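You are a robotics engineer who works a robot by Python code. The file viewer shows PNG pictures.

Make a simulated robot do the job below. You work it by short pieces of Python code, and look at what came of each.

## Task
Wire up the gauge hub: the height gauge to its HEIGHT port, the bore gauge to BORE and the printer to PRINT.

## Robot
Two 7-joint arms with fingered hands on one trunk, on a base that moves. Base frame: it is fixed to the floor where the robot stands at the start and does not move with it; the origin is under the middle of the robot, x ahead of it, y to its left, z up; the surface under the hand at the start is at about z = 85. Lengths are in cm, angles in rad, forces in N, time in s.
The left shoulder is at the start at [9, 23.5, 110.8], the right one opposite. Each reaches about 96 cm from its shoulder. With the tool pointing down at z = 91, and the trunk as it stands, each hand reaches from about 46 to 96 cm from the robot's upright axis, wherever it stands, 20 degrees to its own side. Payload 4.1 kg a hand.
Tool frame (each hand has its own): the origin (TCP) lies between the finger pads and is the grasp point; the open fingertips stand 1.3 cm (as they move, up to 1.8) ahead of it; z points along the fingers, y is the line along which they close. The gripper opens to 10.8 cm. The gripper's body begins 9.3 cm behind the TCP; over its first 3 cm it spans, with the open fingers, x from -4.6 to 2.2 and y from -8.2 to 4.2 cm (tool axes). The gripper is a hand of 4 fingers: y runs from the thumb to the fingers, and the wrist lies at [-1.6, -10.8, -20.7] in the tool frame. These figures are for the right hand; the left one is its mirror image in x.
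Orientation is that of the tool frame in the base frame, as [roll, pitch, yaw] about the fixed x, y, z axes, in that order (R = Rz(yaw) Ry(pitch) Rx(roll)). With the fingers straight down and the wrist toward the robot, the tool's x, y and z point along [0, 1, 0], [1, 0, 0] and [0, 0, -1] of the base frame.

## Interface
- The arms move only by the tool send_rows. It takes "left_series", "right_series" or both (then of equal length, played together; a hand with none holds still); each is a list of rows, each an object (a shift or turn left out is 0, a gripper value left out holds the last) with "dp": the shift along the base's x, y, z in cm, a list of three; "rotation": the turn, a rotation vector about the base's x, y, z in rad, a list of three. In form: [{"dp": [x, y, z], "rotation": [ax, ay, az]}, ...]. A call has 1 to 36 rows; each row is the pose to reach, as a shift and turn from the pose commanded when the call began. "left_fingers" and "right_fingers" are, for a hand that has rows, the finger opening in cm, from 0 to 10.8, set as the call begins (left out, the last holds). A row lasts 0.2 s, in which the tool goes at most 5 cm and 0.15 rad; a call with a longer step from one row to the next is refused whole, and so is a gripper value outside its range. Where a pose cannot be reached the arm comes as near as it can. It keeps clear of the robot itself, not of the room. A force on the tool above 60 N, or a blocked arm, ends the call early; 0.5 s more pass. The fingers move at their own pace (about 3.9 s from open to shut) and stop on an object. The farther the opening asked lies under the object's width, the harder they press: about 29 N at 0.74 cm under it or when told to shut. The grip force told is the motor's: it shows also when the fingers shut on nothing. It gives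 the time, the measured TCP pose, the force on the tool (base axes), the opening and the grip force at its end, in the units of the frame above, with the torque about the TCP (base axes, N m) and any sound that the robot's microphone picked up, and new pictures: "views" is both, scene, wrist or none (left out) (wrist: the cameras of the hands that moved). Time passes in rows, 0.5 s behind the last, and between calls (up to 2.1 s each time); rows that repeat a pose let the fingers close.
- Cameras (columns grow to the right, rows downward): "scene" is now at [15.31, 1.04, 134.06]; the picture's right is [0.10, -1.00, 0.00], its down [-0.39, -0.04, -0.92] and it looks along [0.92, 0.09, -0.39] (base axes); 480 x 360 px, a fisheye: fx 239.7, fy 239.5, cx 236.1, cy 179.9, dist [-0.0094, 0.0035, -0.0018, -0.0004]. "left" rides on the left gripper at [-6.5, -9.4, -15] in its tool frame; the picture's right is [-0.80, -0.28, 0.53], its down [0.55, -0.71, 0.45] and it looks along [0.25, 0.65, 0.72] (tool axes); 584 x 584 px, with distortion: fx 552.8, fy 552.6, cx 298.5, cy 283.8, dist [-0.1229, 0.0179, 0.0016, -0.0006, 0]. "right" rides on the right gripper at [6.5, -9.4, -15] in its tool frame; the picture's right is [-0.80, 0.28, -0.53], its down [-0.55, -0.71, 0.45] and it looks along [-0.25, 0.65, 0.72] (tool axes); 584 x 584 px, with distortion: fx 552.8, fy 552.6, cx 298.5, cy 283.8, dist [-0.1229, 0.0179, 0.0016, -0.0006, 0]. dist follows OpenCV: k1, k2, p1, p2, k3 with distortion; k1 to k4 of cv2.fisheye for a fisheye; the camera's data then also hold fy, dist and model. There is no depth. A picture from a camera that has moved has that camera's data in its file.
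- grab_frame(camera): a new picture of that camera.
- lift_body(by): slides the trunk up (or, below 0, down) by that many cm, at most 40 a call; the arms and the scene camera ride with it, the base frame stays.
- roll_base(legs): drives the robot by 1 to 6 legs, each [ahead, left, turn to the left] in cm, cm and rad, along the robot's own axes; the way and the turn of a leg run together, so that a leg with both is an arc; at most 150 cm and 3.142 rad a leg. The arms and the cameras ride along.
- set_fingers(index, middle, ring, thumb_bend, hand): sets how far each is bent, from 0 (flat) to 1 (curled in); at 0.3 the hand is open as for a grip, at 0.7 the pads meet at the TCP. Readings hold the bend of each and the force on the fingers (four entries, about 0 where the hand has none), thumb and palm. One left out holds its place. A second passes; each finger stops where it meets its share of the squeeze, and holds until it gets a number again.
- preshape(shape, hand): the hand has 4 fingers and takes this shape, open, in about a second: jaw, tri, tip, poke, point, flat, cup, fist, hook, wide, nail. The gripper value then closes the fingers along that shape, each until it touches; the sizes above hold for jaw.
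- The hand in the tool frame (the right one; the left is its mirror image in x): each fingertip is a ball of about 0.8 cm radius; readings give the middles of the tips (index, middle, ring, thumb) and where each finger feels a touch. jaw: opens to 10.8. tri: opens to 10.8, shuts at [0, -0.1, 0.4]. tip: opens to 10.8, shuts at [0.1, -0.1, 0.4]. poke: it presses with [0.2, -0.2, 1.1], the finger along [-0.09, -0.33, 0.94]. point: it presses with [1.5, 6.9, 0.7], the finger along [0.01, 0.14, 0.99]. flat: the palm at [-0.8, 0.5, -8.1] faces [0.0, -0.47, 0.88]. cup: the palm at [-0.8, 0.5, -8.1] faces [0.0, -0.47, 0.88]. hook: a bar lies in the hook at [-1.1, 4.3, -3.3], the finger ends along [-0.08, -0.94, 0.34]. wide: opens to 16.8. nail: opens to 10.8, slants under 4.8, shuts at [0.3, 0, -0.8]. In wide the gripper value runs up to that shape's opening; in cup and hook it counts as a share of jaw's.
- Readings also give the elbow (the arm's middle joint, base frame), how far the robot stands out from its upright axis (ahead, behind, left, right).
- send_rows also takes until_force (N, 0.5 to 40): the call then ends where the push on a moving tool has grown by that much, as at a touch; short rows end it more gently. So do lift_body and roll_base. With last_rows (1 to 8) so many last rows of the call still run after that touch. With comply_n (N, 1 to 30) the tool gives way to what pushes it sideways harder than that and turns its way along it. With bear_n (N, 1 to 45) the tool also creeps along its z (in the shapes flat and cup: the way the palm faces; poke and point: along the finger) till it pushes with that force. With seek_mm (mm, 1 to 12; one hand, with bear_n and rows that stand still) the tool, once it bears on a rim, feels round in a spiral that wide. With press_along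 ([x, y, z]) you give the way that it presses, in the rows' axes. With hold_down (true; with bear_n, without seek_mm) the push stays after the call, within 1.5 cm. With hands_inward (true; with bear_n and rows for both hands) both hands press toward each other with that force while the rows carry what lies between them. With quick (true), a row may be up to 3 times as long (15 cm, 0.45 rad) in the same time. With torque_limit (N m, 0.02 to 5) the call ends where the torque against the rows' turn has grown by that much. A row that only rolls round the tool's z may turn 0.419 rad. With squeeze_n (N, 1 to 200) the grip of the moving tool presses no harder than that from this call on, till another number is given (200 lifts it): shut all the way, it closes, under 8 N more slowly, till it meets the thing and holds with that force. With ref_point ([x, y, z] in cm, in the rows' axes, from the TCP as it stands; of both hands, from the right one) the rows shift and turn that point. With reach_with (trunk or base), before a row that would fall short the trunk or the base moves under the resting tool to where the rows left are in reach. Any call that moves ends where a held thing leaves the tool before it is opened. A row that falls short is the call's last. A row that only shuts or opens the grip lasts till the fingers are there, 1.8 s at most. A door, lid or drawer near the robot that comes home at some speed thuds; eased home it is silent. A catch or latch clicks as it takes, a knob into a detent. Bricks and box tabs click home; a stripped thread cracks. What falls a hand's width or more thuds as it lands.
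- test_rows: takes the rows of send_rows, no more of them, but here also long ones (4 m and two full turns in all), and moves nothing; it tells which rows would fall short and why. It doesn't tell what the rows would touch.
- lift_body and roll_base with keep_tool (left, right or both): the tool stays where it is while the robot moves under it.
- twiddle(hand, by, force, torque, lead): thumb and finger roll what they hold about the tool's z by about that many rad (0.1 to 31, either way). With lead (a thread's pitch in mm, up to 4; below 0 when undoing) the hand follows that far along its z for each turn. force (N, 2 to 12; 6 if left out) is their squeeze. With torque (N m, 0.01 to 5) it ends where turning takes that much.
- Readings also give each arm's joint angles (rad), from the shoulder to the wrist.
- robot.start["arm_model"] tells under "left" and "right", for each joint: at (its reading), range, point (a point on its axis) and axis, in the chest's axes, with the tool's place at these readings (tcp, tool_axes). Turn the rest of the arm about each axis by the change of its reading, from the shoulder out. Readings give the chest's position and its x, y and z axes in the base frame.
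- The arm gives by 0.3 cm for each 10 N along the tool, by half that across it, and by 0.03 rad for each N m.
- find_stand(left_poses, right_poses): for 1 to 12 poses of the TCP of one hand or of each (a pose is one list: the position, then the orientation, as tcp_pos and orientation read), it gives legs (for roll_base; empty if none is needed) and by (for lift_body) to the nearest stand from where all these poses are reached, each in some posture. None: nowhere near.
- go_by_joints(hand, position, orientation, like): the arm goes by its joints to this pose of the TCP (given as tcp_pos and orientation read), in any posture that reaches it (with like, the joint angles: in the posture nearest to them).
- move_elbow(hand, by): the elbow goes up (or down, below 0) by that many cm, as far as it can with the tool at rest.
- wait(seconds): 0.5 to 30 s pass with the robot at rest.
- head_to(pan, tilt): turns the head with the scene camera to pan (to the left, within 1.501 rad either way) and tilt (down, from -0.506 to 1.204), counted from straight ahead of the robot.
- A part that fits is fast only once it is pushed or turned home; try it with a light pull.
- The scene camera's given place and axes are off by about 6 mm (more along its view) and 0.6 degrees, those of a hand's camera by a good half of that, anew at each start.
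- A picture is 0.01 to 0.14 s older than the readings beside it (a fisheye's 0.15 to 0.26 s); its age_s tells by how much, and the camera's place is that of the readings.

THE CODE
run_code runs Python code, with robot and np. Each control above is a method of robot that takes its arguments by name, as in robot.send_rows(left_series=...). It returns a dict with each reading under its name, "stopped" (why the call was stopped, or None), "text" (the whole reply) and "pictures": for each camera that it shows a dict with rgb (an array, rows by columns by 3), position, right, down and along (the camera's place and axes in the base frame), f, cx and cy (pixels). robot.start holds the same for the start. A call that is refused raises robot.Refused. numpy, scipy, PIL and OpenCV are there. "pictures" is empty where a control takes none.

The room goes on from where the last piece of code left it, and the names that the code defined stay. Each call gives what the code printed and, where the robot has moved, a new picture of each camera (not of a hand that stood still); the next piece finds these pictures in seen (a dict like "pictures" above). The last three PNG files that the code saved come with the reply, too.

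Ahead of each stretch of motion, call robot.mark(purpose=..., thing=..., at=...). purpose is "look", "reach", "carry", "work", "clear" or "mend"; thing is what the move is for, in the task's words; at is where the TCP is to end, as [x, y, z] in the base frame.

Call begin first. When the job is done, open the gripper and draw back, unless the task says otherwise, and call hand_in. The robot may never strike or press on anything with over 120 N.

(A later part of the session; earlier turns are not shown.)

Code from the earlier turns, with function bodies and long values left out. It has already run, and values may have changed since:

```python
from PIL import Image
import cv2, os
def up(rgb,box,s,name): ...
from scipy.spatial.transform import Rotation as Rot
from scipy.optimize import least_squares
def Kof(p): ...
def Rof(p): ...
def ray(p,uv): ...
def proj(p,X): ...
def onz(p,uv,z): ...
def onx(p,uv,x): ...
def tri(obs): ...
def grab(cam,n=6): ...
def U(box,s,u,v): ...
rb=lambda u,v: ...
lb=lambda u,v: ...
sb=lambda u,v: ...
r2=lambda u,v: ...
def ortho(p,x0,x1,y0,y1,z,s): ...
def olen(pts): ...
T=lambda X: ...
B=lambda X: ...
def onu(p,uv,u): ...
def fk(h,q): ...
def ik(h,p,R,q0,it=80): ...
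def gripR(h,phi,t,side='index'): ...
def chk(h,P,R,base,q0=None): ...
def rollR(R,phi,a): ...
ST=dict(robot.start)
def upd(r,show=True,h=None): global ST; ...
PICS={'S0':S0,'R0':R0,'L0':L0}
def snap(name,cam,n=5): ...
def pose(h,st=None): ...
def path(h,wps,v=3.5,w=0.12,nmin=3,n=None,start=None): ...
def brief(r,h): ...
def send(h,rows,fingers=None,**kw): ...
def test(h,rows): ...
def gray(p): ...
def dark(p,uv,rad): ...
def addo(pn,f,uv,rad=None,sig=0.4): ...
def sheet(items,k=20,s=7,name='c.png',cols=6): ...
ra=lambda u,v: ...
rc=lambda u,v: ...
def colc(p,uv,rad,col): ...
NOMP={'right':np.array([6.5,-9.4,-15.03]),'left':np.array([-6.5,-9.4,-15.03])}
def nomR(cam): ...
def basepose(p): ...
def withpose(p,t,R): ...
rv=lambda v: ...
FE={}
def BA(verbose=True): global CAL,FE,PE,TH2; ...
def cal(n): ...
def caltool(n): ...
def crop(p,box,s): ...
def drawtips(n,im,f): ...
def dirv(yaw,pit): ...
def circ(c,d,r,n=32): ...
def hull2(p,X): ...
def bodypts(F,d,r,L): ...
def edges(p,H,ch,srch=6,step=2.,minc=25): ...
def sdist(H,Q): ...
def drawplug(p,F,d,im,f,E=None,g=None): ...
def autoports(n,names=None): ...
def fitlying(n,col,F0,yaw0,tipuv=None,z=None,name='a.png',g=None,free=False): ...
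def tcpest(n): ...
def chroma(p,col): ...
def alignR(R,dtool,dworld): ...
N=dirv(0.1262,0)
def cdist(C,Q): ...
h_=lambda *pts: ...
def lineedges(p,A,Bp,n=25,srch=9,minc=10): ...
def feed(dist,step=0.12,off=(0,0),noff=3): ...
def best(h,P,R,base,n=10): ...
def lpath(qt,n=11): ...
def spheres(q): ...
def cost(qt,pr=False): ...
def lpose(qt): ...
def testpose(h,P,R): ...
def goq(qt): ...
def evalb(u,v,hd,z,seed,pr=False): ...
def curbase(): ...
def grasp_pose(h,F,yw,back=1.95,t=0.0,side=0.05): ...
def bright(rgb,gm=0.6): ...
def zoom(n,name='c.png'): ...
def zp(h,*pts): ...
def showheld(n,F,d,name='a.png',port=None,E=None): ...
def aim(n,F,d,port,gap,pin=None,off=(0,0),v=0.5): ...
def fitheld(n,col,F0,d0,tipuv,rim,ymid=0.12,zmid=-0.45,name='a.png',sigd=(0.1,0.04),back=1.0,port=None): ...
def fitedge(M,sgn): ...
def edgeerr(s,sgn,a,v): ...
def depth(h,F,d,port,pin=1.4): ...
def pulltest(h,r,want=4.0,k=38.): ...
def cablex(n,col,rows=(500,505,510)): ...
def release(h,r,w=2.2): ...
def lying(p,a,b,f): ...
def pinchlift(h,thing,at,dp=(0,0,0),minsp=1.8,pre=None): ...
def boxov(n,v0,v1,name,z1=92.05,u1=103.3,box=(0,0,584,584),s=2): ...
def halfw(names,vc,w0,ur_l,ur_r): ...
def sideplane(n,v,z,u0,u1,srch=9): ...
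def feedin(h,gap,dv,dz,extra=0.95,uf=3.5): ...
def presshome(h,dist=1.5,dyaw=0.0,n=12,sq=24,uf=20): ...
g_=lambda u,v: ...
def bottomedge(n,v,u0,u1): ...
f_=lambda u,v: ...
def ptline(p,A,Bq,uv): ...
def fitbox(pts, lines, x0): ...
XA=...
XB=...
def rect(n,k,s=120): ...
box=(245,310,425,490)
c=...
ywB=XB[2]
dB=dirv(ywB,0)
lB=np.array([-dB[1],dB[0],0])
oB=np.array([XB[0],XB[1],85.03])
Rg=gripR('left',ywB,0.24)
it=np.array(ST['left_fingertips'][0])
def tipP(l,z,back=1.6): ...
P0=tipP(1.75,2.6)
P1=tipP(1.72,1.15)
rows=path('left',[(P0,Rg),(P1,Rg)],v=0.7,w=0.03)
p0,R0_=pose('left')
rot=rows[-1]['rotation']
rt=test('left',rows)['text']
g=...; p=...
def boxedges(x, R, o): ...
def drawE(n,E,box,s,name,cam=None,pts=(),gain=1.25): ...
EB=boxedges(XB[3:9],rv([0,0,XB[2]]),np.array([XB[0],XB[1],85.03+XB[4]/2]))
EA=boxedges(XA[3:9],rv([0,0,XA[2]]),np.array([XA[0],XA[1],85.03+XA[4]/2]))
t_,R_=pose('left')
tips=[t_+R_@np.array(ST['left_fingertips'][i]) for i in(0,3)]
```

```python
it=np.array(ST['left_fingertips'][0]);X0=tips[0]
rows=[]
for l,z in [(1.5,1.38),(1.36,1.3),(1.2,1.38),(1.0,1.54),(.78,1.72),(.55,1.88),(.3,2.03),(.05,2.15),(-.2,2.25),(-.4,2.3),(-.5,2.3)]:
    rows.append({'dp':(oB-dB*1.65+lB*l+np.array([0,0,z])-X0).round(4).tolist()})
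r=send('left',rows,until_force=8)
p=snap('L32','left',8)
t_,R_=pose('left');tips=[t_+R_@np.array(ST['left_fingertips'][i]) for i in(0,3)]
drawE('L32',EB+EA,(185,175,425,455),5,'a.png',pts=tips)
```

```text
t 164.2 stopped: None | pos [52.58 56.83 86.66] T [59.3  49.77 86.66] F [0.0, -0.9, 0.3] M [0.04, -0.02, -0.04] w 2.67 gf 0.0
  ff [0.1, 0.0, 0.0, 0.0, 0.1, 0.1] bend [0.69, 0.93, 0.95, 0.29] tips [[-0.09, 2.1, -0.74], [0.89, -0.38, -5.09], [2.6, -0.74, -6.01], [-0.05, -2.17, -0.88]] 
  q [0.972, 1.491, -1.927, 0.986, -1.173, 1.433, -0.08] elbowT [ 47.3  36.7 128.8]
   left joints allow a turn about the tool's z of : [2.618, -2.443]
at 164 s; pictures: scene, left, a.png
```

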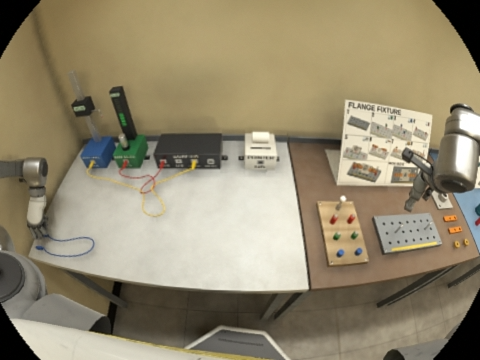

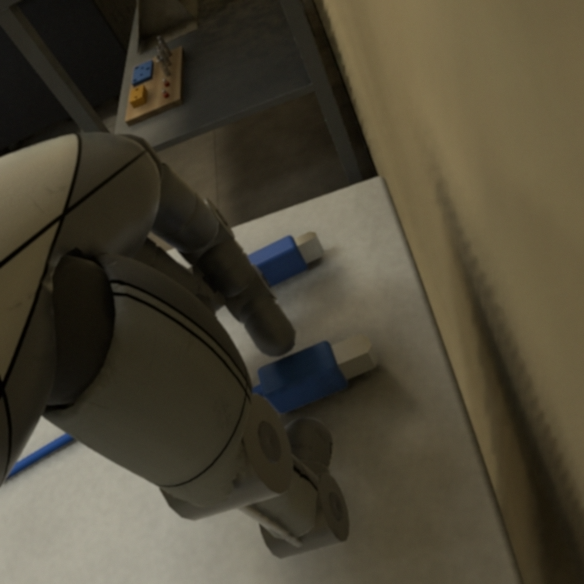

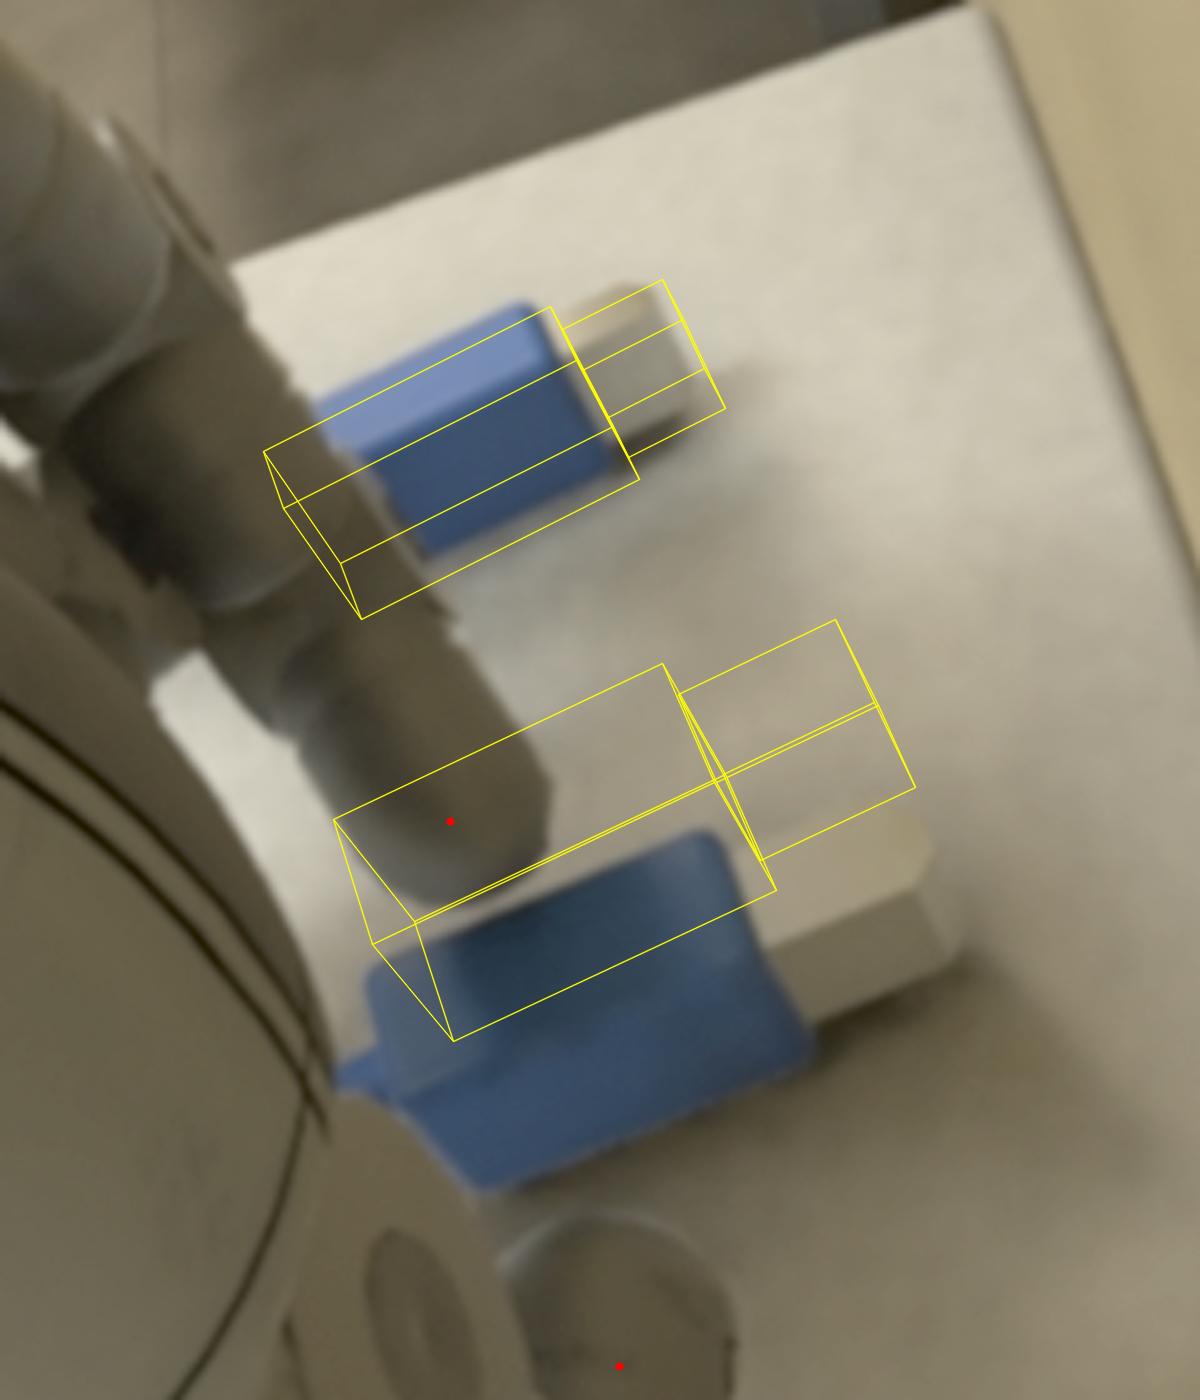

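```python
box=(240,320,400,430)
g=(np.clip((PICS['L32']['rgb']/255.)**0.8*1.9,0,1)*255).astype(np.uint8);up(g,box,8,'a.png')
g=(np.clip((PICS['L31']['rgb']/255.)**0.8*1.9,0,1)*255).astype(np.uint8);up(g,box,8,'b.png')
for X in tips: print((X-oB)@dB,(X-oB)@lB,X[2]-85.03)
```

```text
-1.7306692233027057 -0.4609718071464697 2.3753792902663946
-1.820810003894855 -4.730936485703823 2.4910351744524206
at 164 s; pictures: a.png, b.png
```

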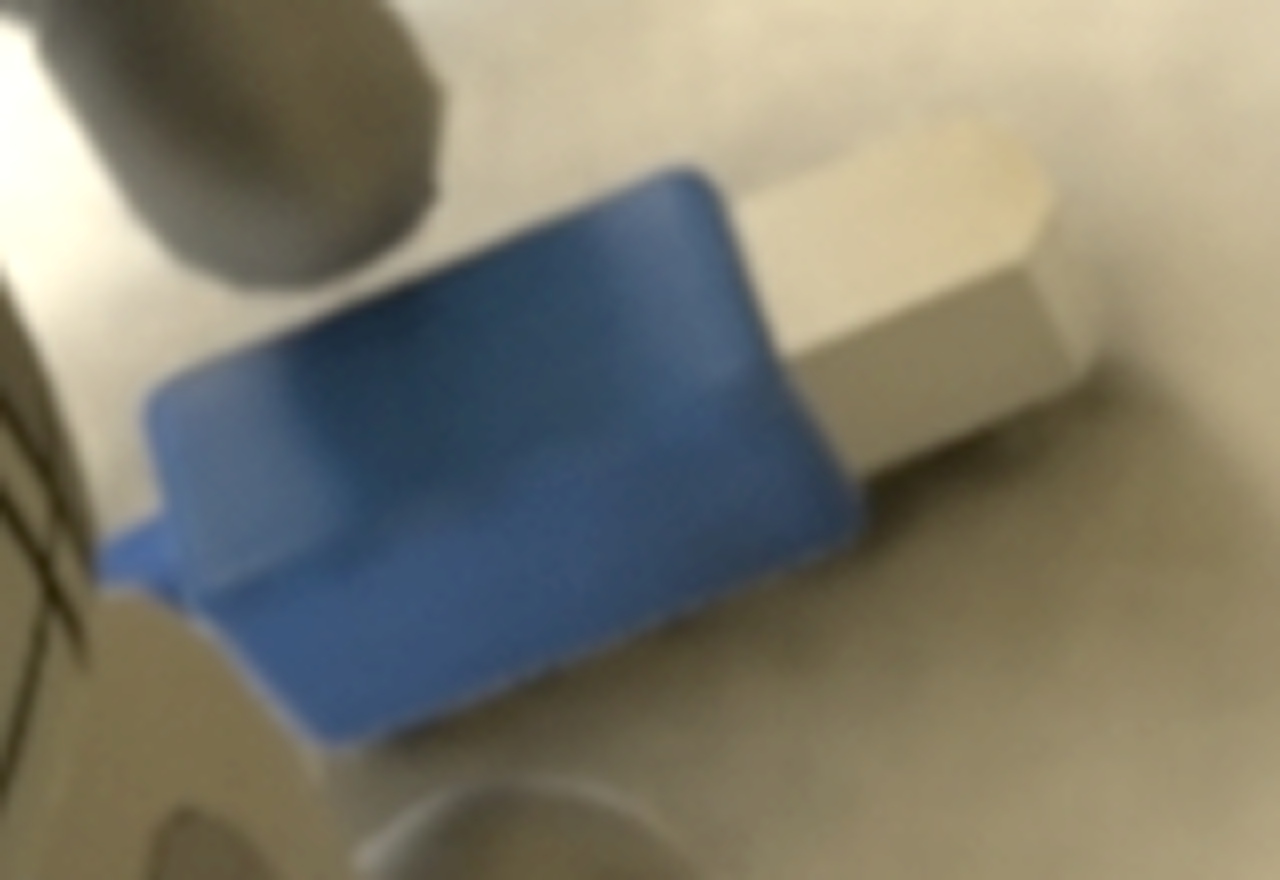

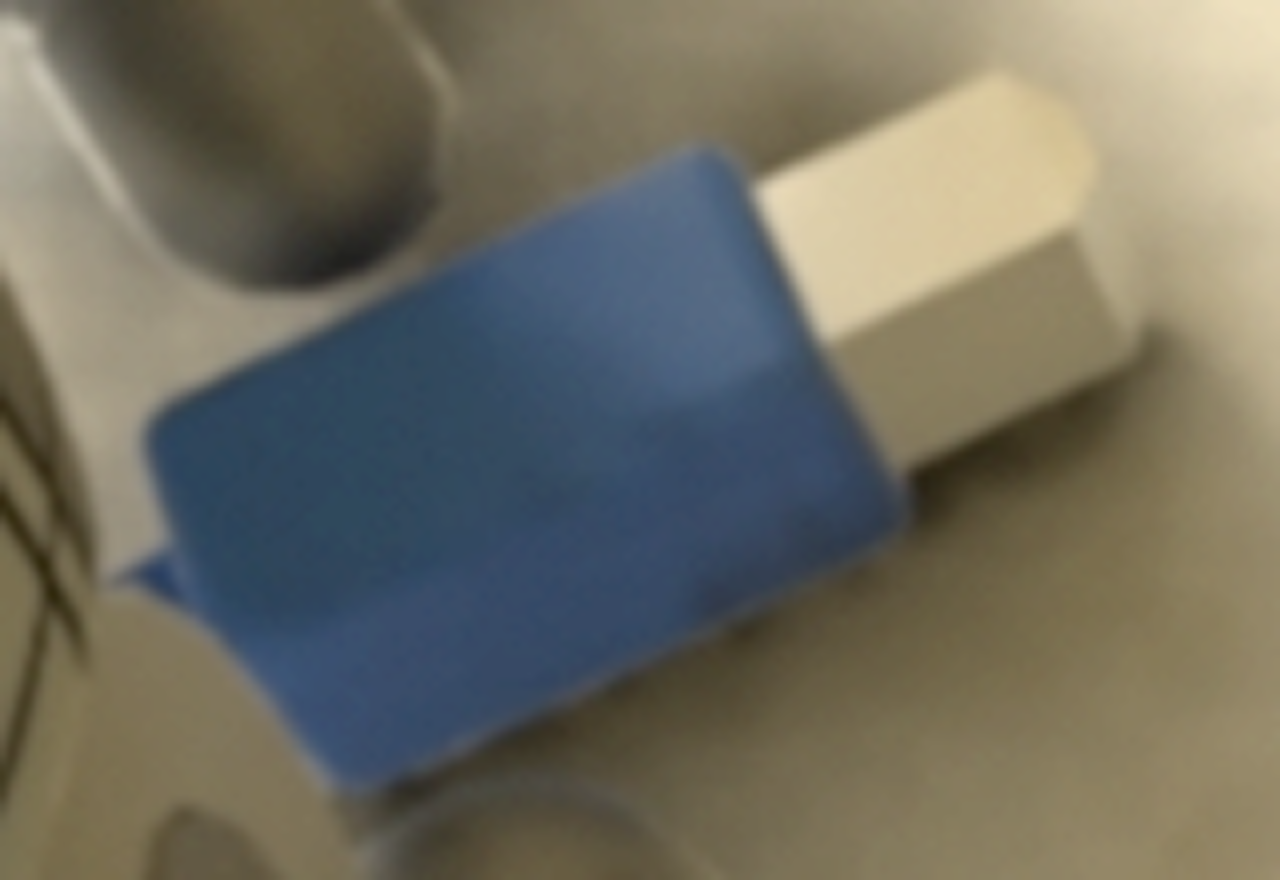

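```python
f_=lambda u,v:U(box,8,u,v)
def fitplug(c,pts,lines,x0,dims,free=(0,1,2,3,4,5),prior=None,R0=np.eye(3),verbose=True):
    # x: origin(3), rotvec(3) applied after R0 in the plug's own axes ; dims bw,bh,bL,sw,sh,sL(to chamfer)
    x0=np.array(x0,float);free=list(free)
    def full(y): x=x0.copy();x[free]=y;return x
    def P(x,k):
        part,s,sy,sz=k;R=R0@rv(x[3:6]);w,h,L=(dims[0],dims[1],-dims[2]) if part=='b' else (dims[3],dims[4],dims[5])
        return x[:3]+R@[s*L,sy*w/2,sz*h/2]
    def res(y):
        x=full(y);o=[proj(c,P(x,k))-f_(*uv) for k,uv in pts]+[[ptline(c,P(x,(k[0],0,*k[1:])),P(x,(k[0],1,*k[1:])),f_(*uv))*2] for k,uv in lines]
        if prior: o.append(prior(x))
        return np.concatenate(o)
    s=least_squares(res,x0[free]);x=full(s.x)
    if verbose: print(x.round(3),'rms',np.sqrt(np.mean(s.fun**2)).round(2))
    return x
ptsa=[(('s',1,-1,1),(1022,258)),(('s',1,-1,-1),(1085,380)),(('s',1,1,1),(958,112))]
lna=[(('s',-1,1),(790,357)),(('s',-1,-1),(868,477)),(('s',1,1),(745,202)),(('b',1,1),(200,367)),(('b',1,1),(640,180)),(('b',-1,-1),(400,728)),(('b',-1,-1),(820,552))]
ptsb=[(('s',1,-1,1),(1073,228)),(('s',1,-1,-1),(1130,355)),(('s',1,1,1),(1000,68))]
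lnb=[(('s',-1,1),(835,342)),(('s',-1,-1),(912,468)),(('s',1,1),(770,178)),(('b',1,1),(200,390)),(('b',1,1),(660,160)),(('b',-1,-1),(420,772)),(('b',-1,-1),(860,552))]
for nm,pt,ln in (('L31',ptsb,lnb),('L32',ptsa,lna)):
    for dims in ([1.12,1.52,2.7,.8,1.17,1.2],[1.52,1.12,2.7,1.17,.8,1.2]):
        x=fitplug(cal(nm),pt,ln,[50,57.7,85.03+dims[1]/2+.04,0,0,0],dims,free=(0,1,5),R0=rv([0,0,ywB]))
        print(nm,dims[:2],'d,l',((x[:3]-oB)@dB).round(2),((x[:3]-oB)@lB).round(2))
s=snap('S34','scene',8)
im=np.vstack([PICS[n]['rgb'][220:275,15:115] for n in('S33','S34')])
Image.fromarray(cv2.resize(im,None,fx=10,fy=10,interpolation=cv2.INTER_CUBIC)).save('a.png')
for n in PICS:
    if n[0] in 'LR':
        c=cal(n)
        for k in('PRINT','PRN'):
            d=FE[k]-c['position'];uv=proj(c,FE[k]);ca=d@np.array(c['along'])/np.linalg.norm(d)
            if ca>.75 and (uv>0).all() and (uv<584).all() and d@N/np.linalg.norm(d)>0.2: print(n,k,uv.round(0),np.linalg.norm(d).round(1),(d@N/np.linalg.norm(d)).round(2))
```

```text
[49.645 57.623 85.83   0.     0.     0.017] rms 1.61
L31 [1.12, 1.52] d,l -0.03 0.01
[49.454 57.56  85.63   0.     0.     0.044] rms 3.7
L31 [1.52, 1.12] d,l -0.04 0.22
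[51.102 57.869 85.83   0.     0.    -0.05 ] rms 1.21
L32 [1.12, 1.52] d,l -0.22 -1.45
[50.912 57.805 85.63   0.     0.    -0.021] rms 3.85
L32 [1.52, 1.12] d,l -0.23 -1.25
R0 PRINT [206.  82.] 61.7 0.8
R0 PRN [338. 166.] 64.4 0.77
R1 PRINT [ 98. 233.] 57.2 0.58
R1 PRN [248. 310.] 59.4 0.56
R2 PRINT [421. 128.] 37.9 0.83
R3 PRINT [469.  63.] 35.1 0.85
R4 PRINT [472.  57.] 35.0 0.85
R5 PRINT [470.  63.] 35.2 0.85
R6 PRINT [471.  62.] 35.2 0.85
R7 PRINT [446. 118.] 36.9 0.74
R8 PRINT [458. 116.] 36.9 0.75
R9 PRINT [490.  83.] 35.6 0.77
R10 PRINT [491.  83.] 35.6 0.77
R11 PRINT [490.  84.] 35.6 0.77
R12 PRINT [453. 117.] 36.8 0.74
L2 PRINT [520. 465.] 59.9 0.35
L4 PRINT [218. 185.] 40.1 0.62
L4 PRN [455.  97.] 33.5 0.74
L5 PRINT [132. 117.] 36.2 0.69
L6 PRINT [89. 94.] 35.4 0.72
L7 PRINT [134. 128.] 36.6 0.7
L13 PRINT [ 36. 238.] 40.5 0.75
L13 PRN [232.  70.] 34.3 0.88
L14 PRN [154.  50.] 33.6 0.93
L15 PRN [169.  30.] 33.3 0.94
L16 PRN [171.  29.] 33.2 0.94
L17 PRINT [ 16. 250.] 40.1 0.77
L17 PRN [211.  73.] 34.4 0.9
at 164 s; pictures: a.png
```

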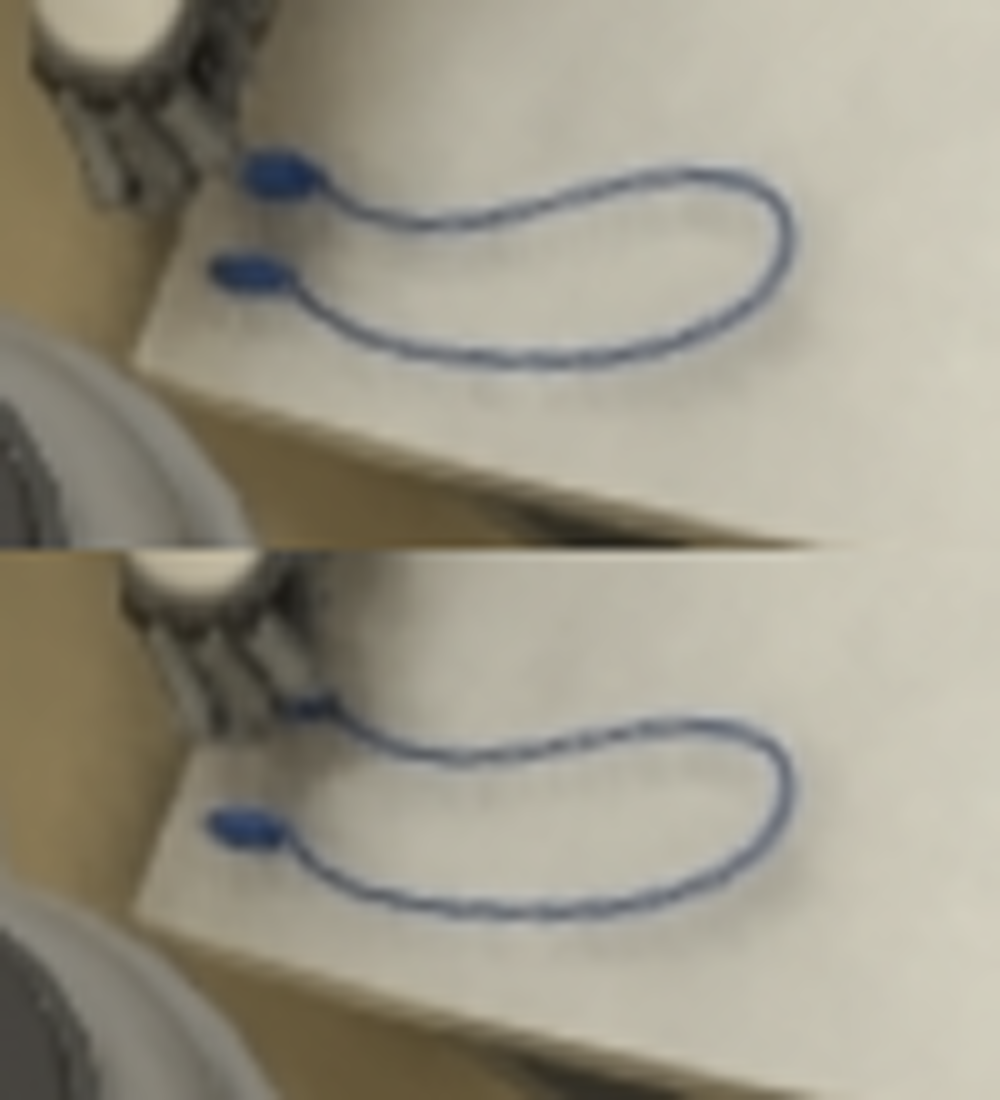

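```python
a=np.hstack([rect(n,'PRINT') for n in('R3','R9','L13')]);b=np.hstack([rect(n,'PRN') for n in('L13','L14','L16')])
Image.fromarray(np.vstack([a,b])).save('a.png')
up(bright(PICS['L16']['rgb'],.7),(100,0,260,90),8,'b.png')
up(bright(PICS['R3']['rgb'],.6),(340,0,540,130),6,'c.png')
```

```text
R3 PRINT w 1.3333333333333333 h 0.575
R9 PRINT w 1.3333333333333333 h 0.575
L13 PRINT w 0.475 h 0.20833333333333334
L13 PRN w 1.2666666666666666 h 0.8416666666666667
L14 PRN w 1.2666666666666666 h 0.8583333333333333
L16 PRN w 1.2583333333333333 h 0.85
at 164 s; pictures: a.png, b.png, c.png
```

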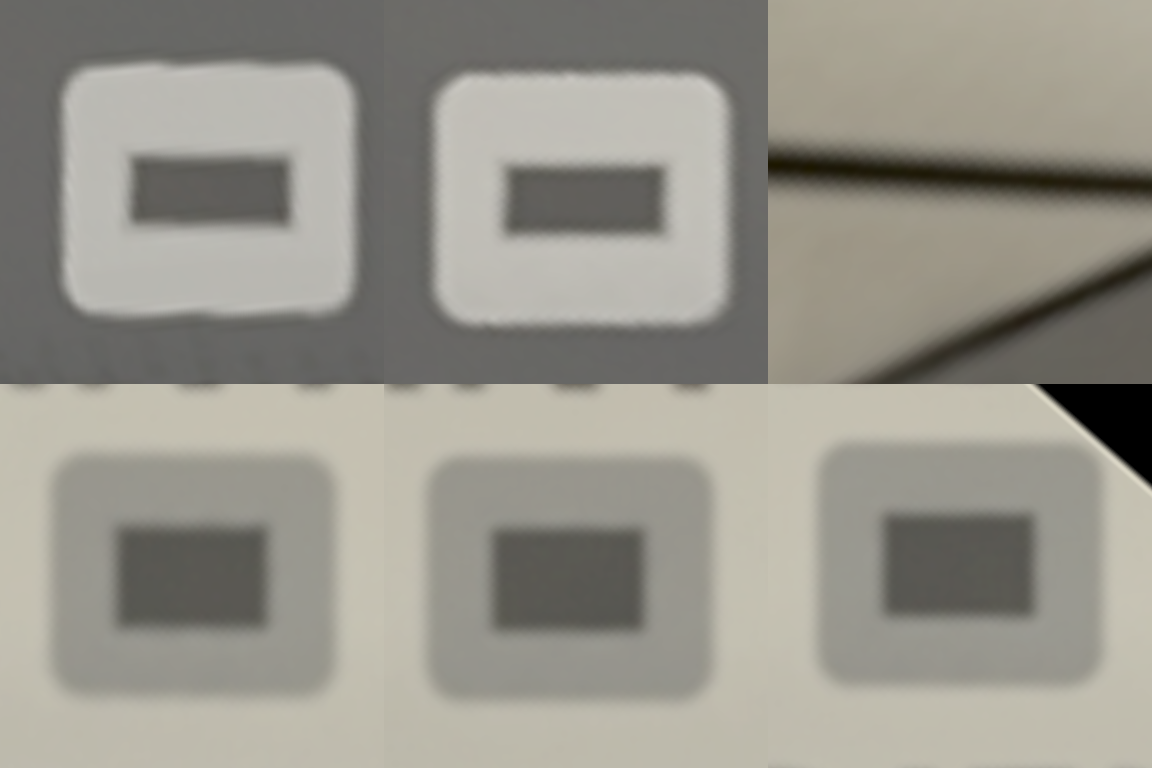

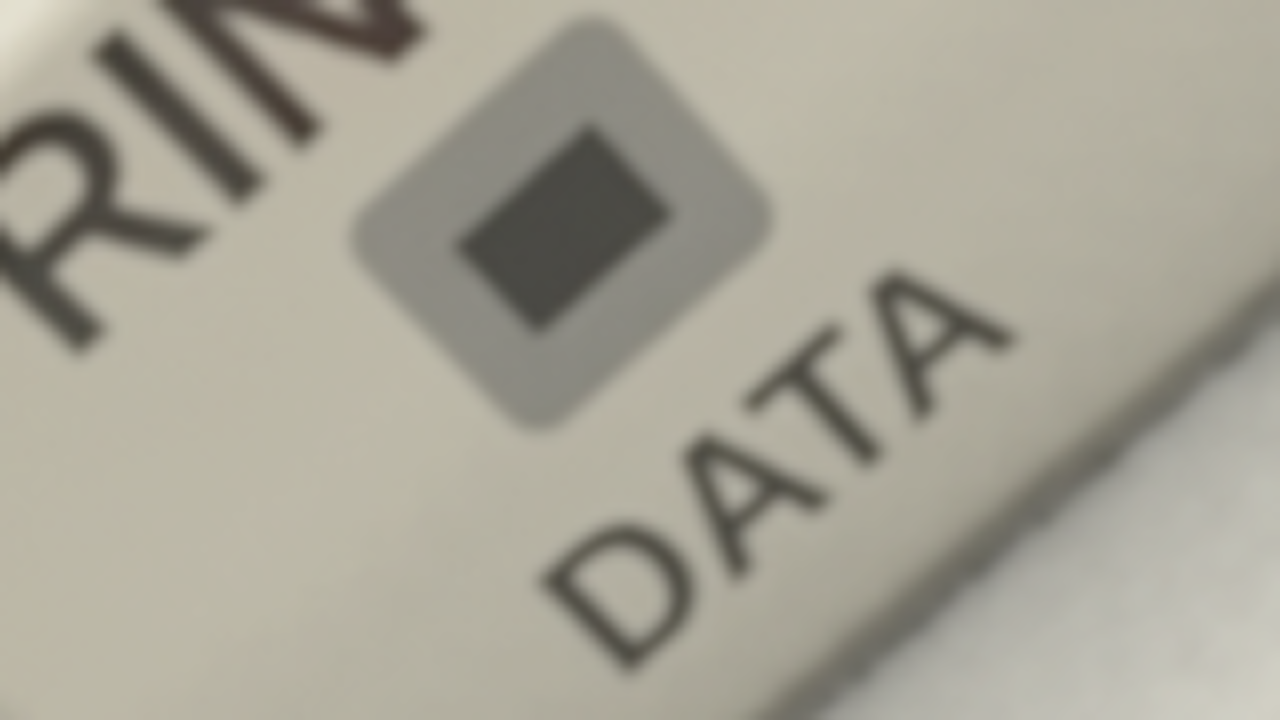

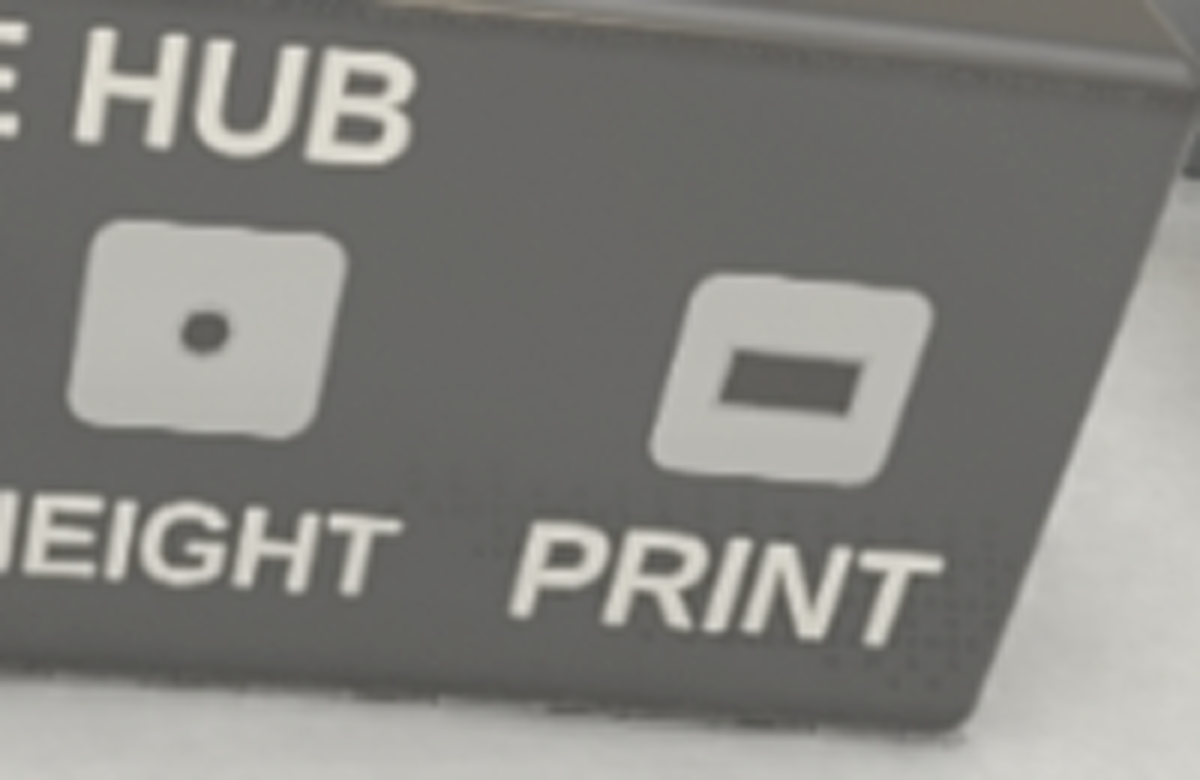

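```python
ywB=1.812;dB=dirv(ywB,0);lB=np.array([-dB[1],dB[0],0]);oB=np.array([51.10,57.87,85.03])
Rg=gripR('left',ywB,0.24);it=np.array(ST['left_fingertips'][0]);p0,R0_=pose('left')
X0=p0+R0_@it;print((X0-oB)@dB,(X0-oB)@lB,X0[2]-85.03)
robot.mark(purpose='mend',thing='printer plug of the blue lead (roll it onto its wide face)',at=tipP(-2.0,2.4,1.5).round(1).tolist())
rows=path('left',[(tipP(0.5,2.65,1.5),gripR('left',1.84,0.24)),(tipP(-0.3,2.58,1.5),Rg)],v=0.4,w=0.03)
r=send('left',rows,until_force=5)
p=snap('L33','left',5)
t_,R_=pose('left');tips=[t_+R_@np.array(ST['left_fingertips'][i]) for i in(0,3)]
X=tips[0];print((X-oB)@dB,(X-oB)@lB,X[2]-85.03)
DB=[1.12,1.55,2.7,.8,1.17,1.2]
EB=boxedges(DB,rv([0,0,ywB]),oB+[0,0,.79])
drawE('L33',EB,(205,275,425,495),5,'a.png',pts=tips)
if r['stopped'] is None and abs((X-oB)@lB+0.3)<0.14:
    xs=[0,0,0,0.08,.22,.4,.6,.8,1.0,1.2,1.4,1.58,1.72]
    r=send('left',[{'dp':(-lB*a).tolist()} for a in xs],bear_n=2.5,press_along=[0,0,-1])
    print(r['text'][-700:])
    p=snap('L34','left',5)
    t_,R_=pose('left');tips=[t_+R_@np.array(ST['left_fingertips'][i]) for i in(0,3)]
    X=tips[0];print((X-oB)@dB,(X-oB)@lB,X[2]-85.03)
    drawE('L34',EB,(205,235,425,455),5,'b.png',pts=tips)
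```

```text
-1.5620185219913194 0.9018854333561908 2.3753792902663946
t 165.5 stopped: None | pos [53.56 57.15 86.97] T [60.32 49.97 86.97] F [0.8, 0.2, -0.3] M [0.05, -0.02, 0.04] w 2.67 gf 0.0
  ff [0.0, 0.1, 0.0, 0.0, 0.1, 0.0] bend [0.69, 0.93, 0.95, 0.29] tips [[-0.09, 2.1, -0.74], [0.89, -0.38, -5.09], [2.6, -0.74, -6.01], [-0.05, -2.17, -0.88]] 
  q [0.988, 1.477, -1.925, 0.972, -1.199, 1.438, -0.115] elbowT [ 48.   36.4 128.4]
   left joints allow a turn about the tool's z of : [2.618, -2.443]
-1.379010851783316 -0.1189559579668095 2.6858225638928843
at 166 s; pictures: scene, left, a.png
```

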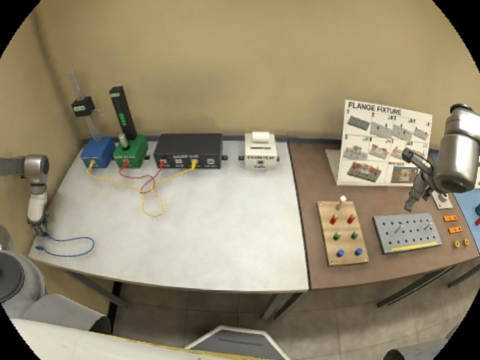

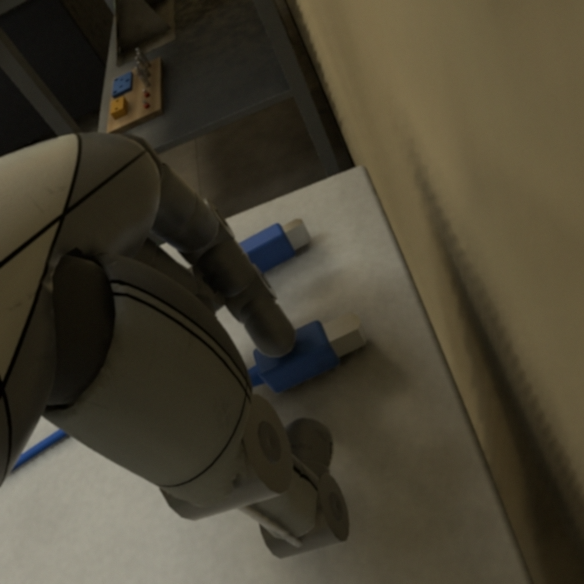

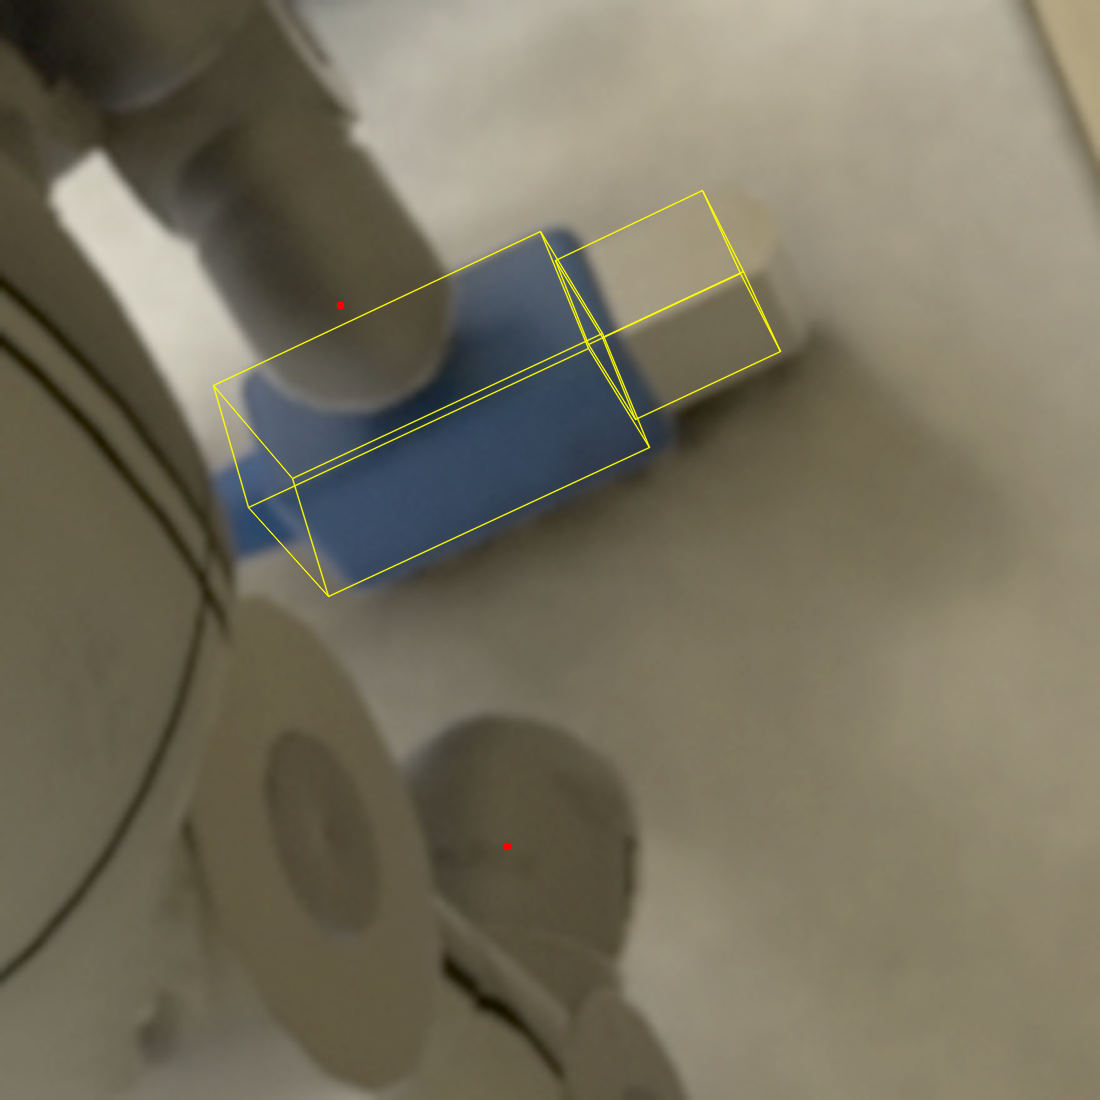

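```python
xs=[.27,.28,.28,.28,.36,.5,.68,.88,1.08,1.28,1.48,1.68,1.86,2.0]
r=send('left',[{'dp':(-lB*a).tolist()} for a in xs],bear_n=2.5,press_along=[0,0,-1])
print(r['text'][-900:])
p=snap('L34','left',5)
t_,R_=pose('left');tips=[t_+R_@np.array(ST['left_fingertips'][i]) for i in(0,3)]
X=tips[0];print((X-oB)@dB,(X-oB)@lB,X[2]-85.03)
drawE('L34',EB,(195,235,415,455),5,'b.png',pts=tips)
```

```text
t 168.6 stopped: None | pos [55.45 57.73 86.34] T [62.27 50.3  86.34] F [0.9, 0.5, 0.1] M [0.01, -0.02, 0.01] w 2.64 gf 0.1
  ff [0.1, 0.0, 0.1, 0.0, 0.1, 0.1] bend [0.68, 0.93, 0.95, 0.29] tips [[-0.09, 2.1, -0.74], [0.89, -0.38, -5.09], [2.6, -0.74, -6.01], [-0.05, -2.17, -0.88]] 
  q [0.979, 1.417, -1.916, 0.869, -1.182, 1.466, -0.154] elbowT [ 49.3  35.6 127.4]
   left joints allow a turn about the tool's z of : [4.014, -2.443]
0.154]
left_elbow: [44.46, 41.55, 127.36]
right_tcp_pos: [67.73, -53.21, 108.12]
right_orientation: [-3.139, 0.002, 0.901]
right_contact_force: [-0.4, 0.5, 0.0]
right_moment: [0.0, 0.02, 0.0]
right_grip_width: 2.37
right_grasp_force: 0.0
right_shape: nail
right_bend: [0.7, 0.93, 0.95, 0.3]
right_finger forces: [0.0, 0.0, 0.1, 0.1, 0.0, 0.0]
right_fingertips: [[0.23, 1.97, -0.68], [-0.78, -0.43, -5.14], [-2.74, -0.63, -5.98], [0.01, -2.0, -0.92]]
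right_joint angles: [1.812, 1.588, -1.854, 2.313, -2.051, 1.351, -1.304]
right_elbow: [42.66, -73.89, 142.87]
left joints allow a turn about the tool's z of: [4.014, -2.443]
trunk travel left (down, up): [-78.3, 15.7]
robot x, y, heading: [20.39, -17.47, 0.001]
stands out: [53.6, 28.9, 81.7, 64.8]
chest position: [20.76, -16.91, 127.66]
chest axes: [[1.0, 0.0016, -0.0031], [-0.0016, 1.0, -0.001], [0.0031, 0.001, 1.0]]
head pan, tilt: [0.15, 0.85]
-1.2665226944297536 -2.0927862510407254 2.055908981501574
at 169 s; pictures: scene, left, b.png
```

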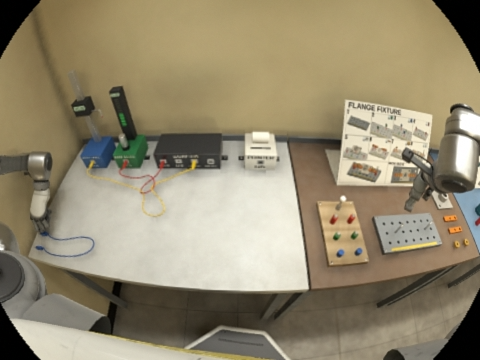

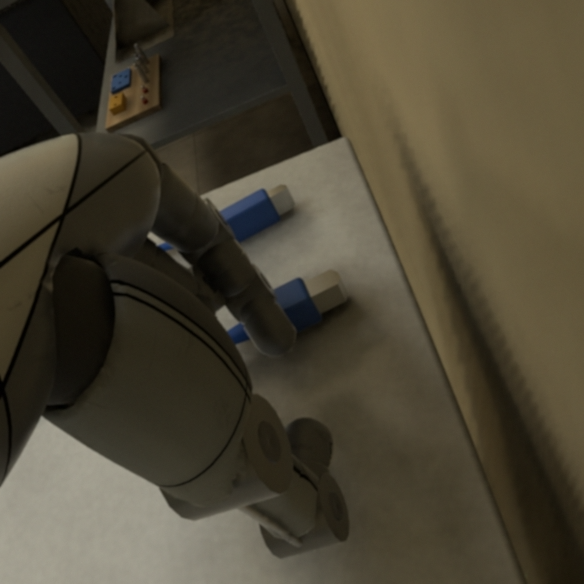

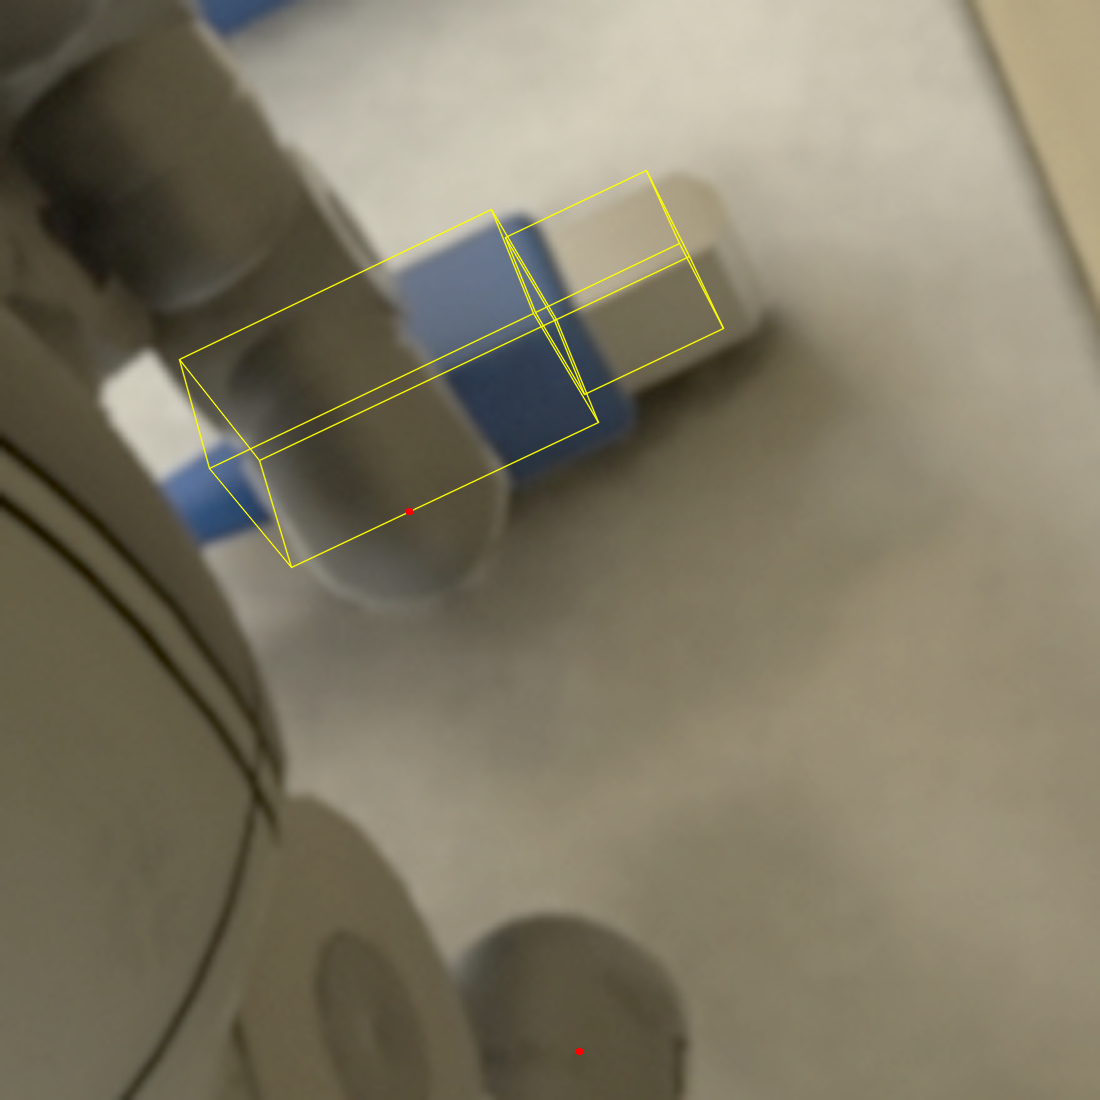

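```python
print(r['text'][:900])
c=caltool('L34')
def onx(c,uv,x):
    d=ray(c,np.array(uv,float)); return c['position']+d*(x-c['position'][0])/d[0]
g=(np.clip((PICS['L34']['rgb']/255.)**0.6*1.5,0,1)*255).astype(np.uint8);up(g,(110,130,350,380),5,'a.png')
s=snap('S35','scene',10)
g=(np.clip((s['rgb']/255.)**0.7*1.1,0,1)*255).astype(np.uint8);up(g,(5,180,85,265),14,'b.png')
```

```text
time_s: 168.6
left_tcp_pos: [55.45, 57.73, 86.34]
left_orientation: [3.139, 0.235, -1.327]
left_contact_force: [0.9, 0.5, 0.1]
left_moment: [0.01, -0.02, 0.01]
left_grip_width: 2.64
left_grasp_force: 0.1
left_shape: nail
left_bend: [0.68, 0.93, 0.95, 0.29]
left_finger forces: [0.1, 0.0, 0.1, 0.0, 0.1, 0.1]
left_fingertips: [[-0.09, 2.1, -0.74], [0.89, -0.38, -5.09], [2.6, -0.74, -6.01], [-0.05, -2.17, -0.88]]
left_joint angles: [0.979, 1.417, -1.916, 0.869, -1.182, 1.466, -0.154]
left_elbow: [44.46, 41.55, 127.36]
right_tcp_pos: [67.73, -53.21, 108.12]
right_orientation: [-3.139, 0.002, 0.901]
right_contact_force: [-0.4, 0.5, 0.0]
right_moment: [0.0, 0.02, 0.0]
right_grip_width: 2.37
right_grasp_force: 0.0
right_shape: nail
right_bend: [0.7, 0.93, 0.95, 0.3]
right_finger forces: [0.0, 0.0, 0.1, 0.1, 0.0, 0.0]
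right_fingertips: [[0.23, 1.97, -0.68], [-0.78, -0.43, -5.14], [-2.74, -0.63, -
at 169 s; pictures: a.png, b.png
```

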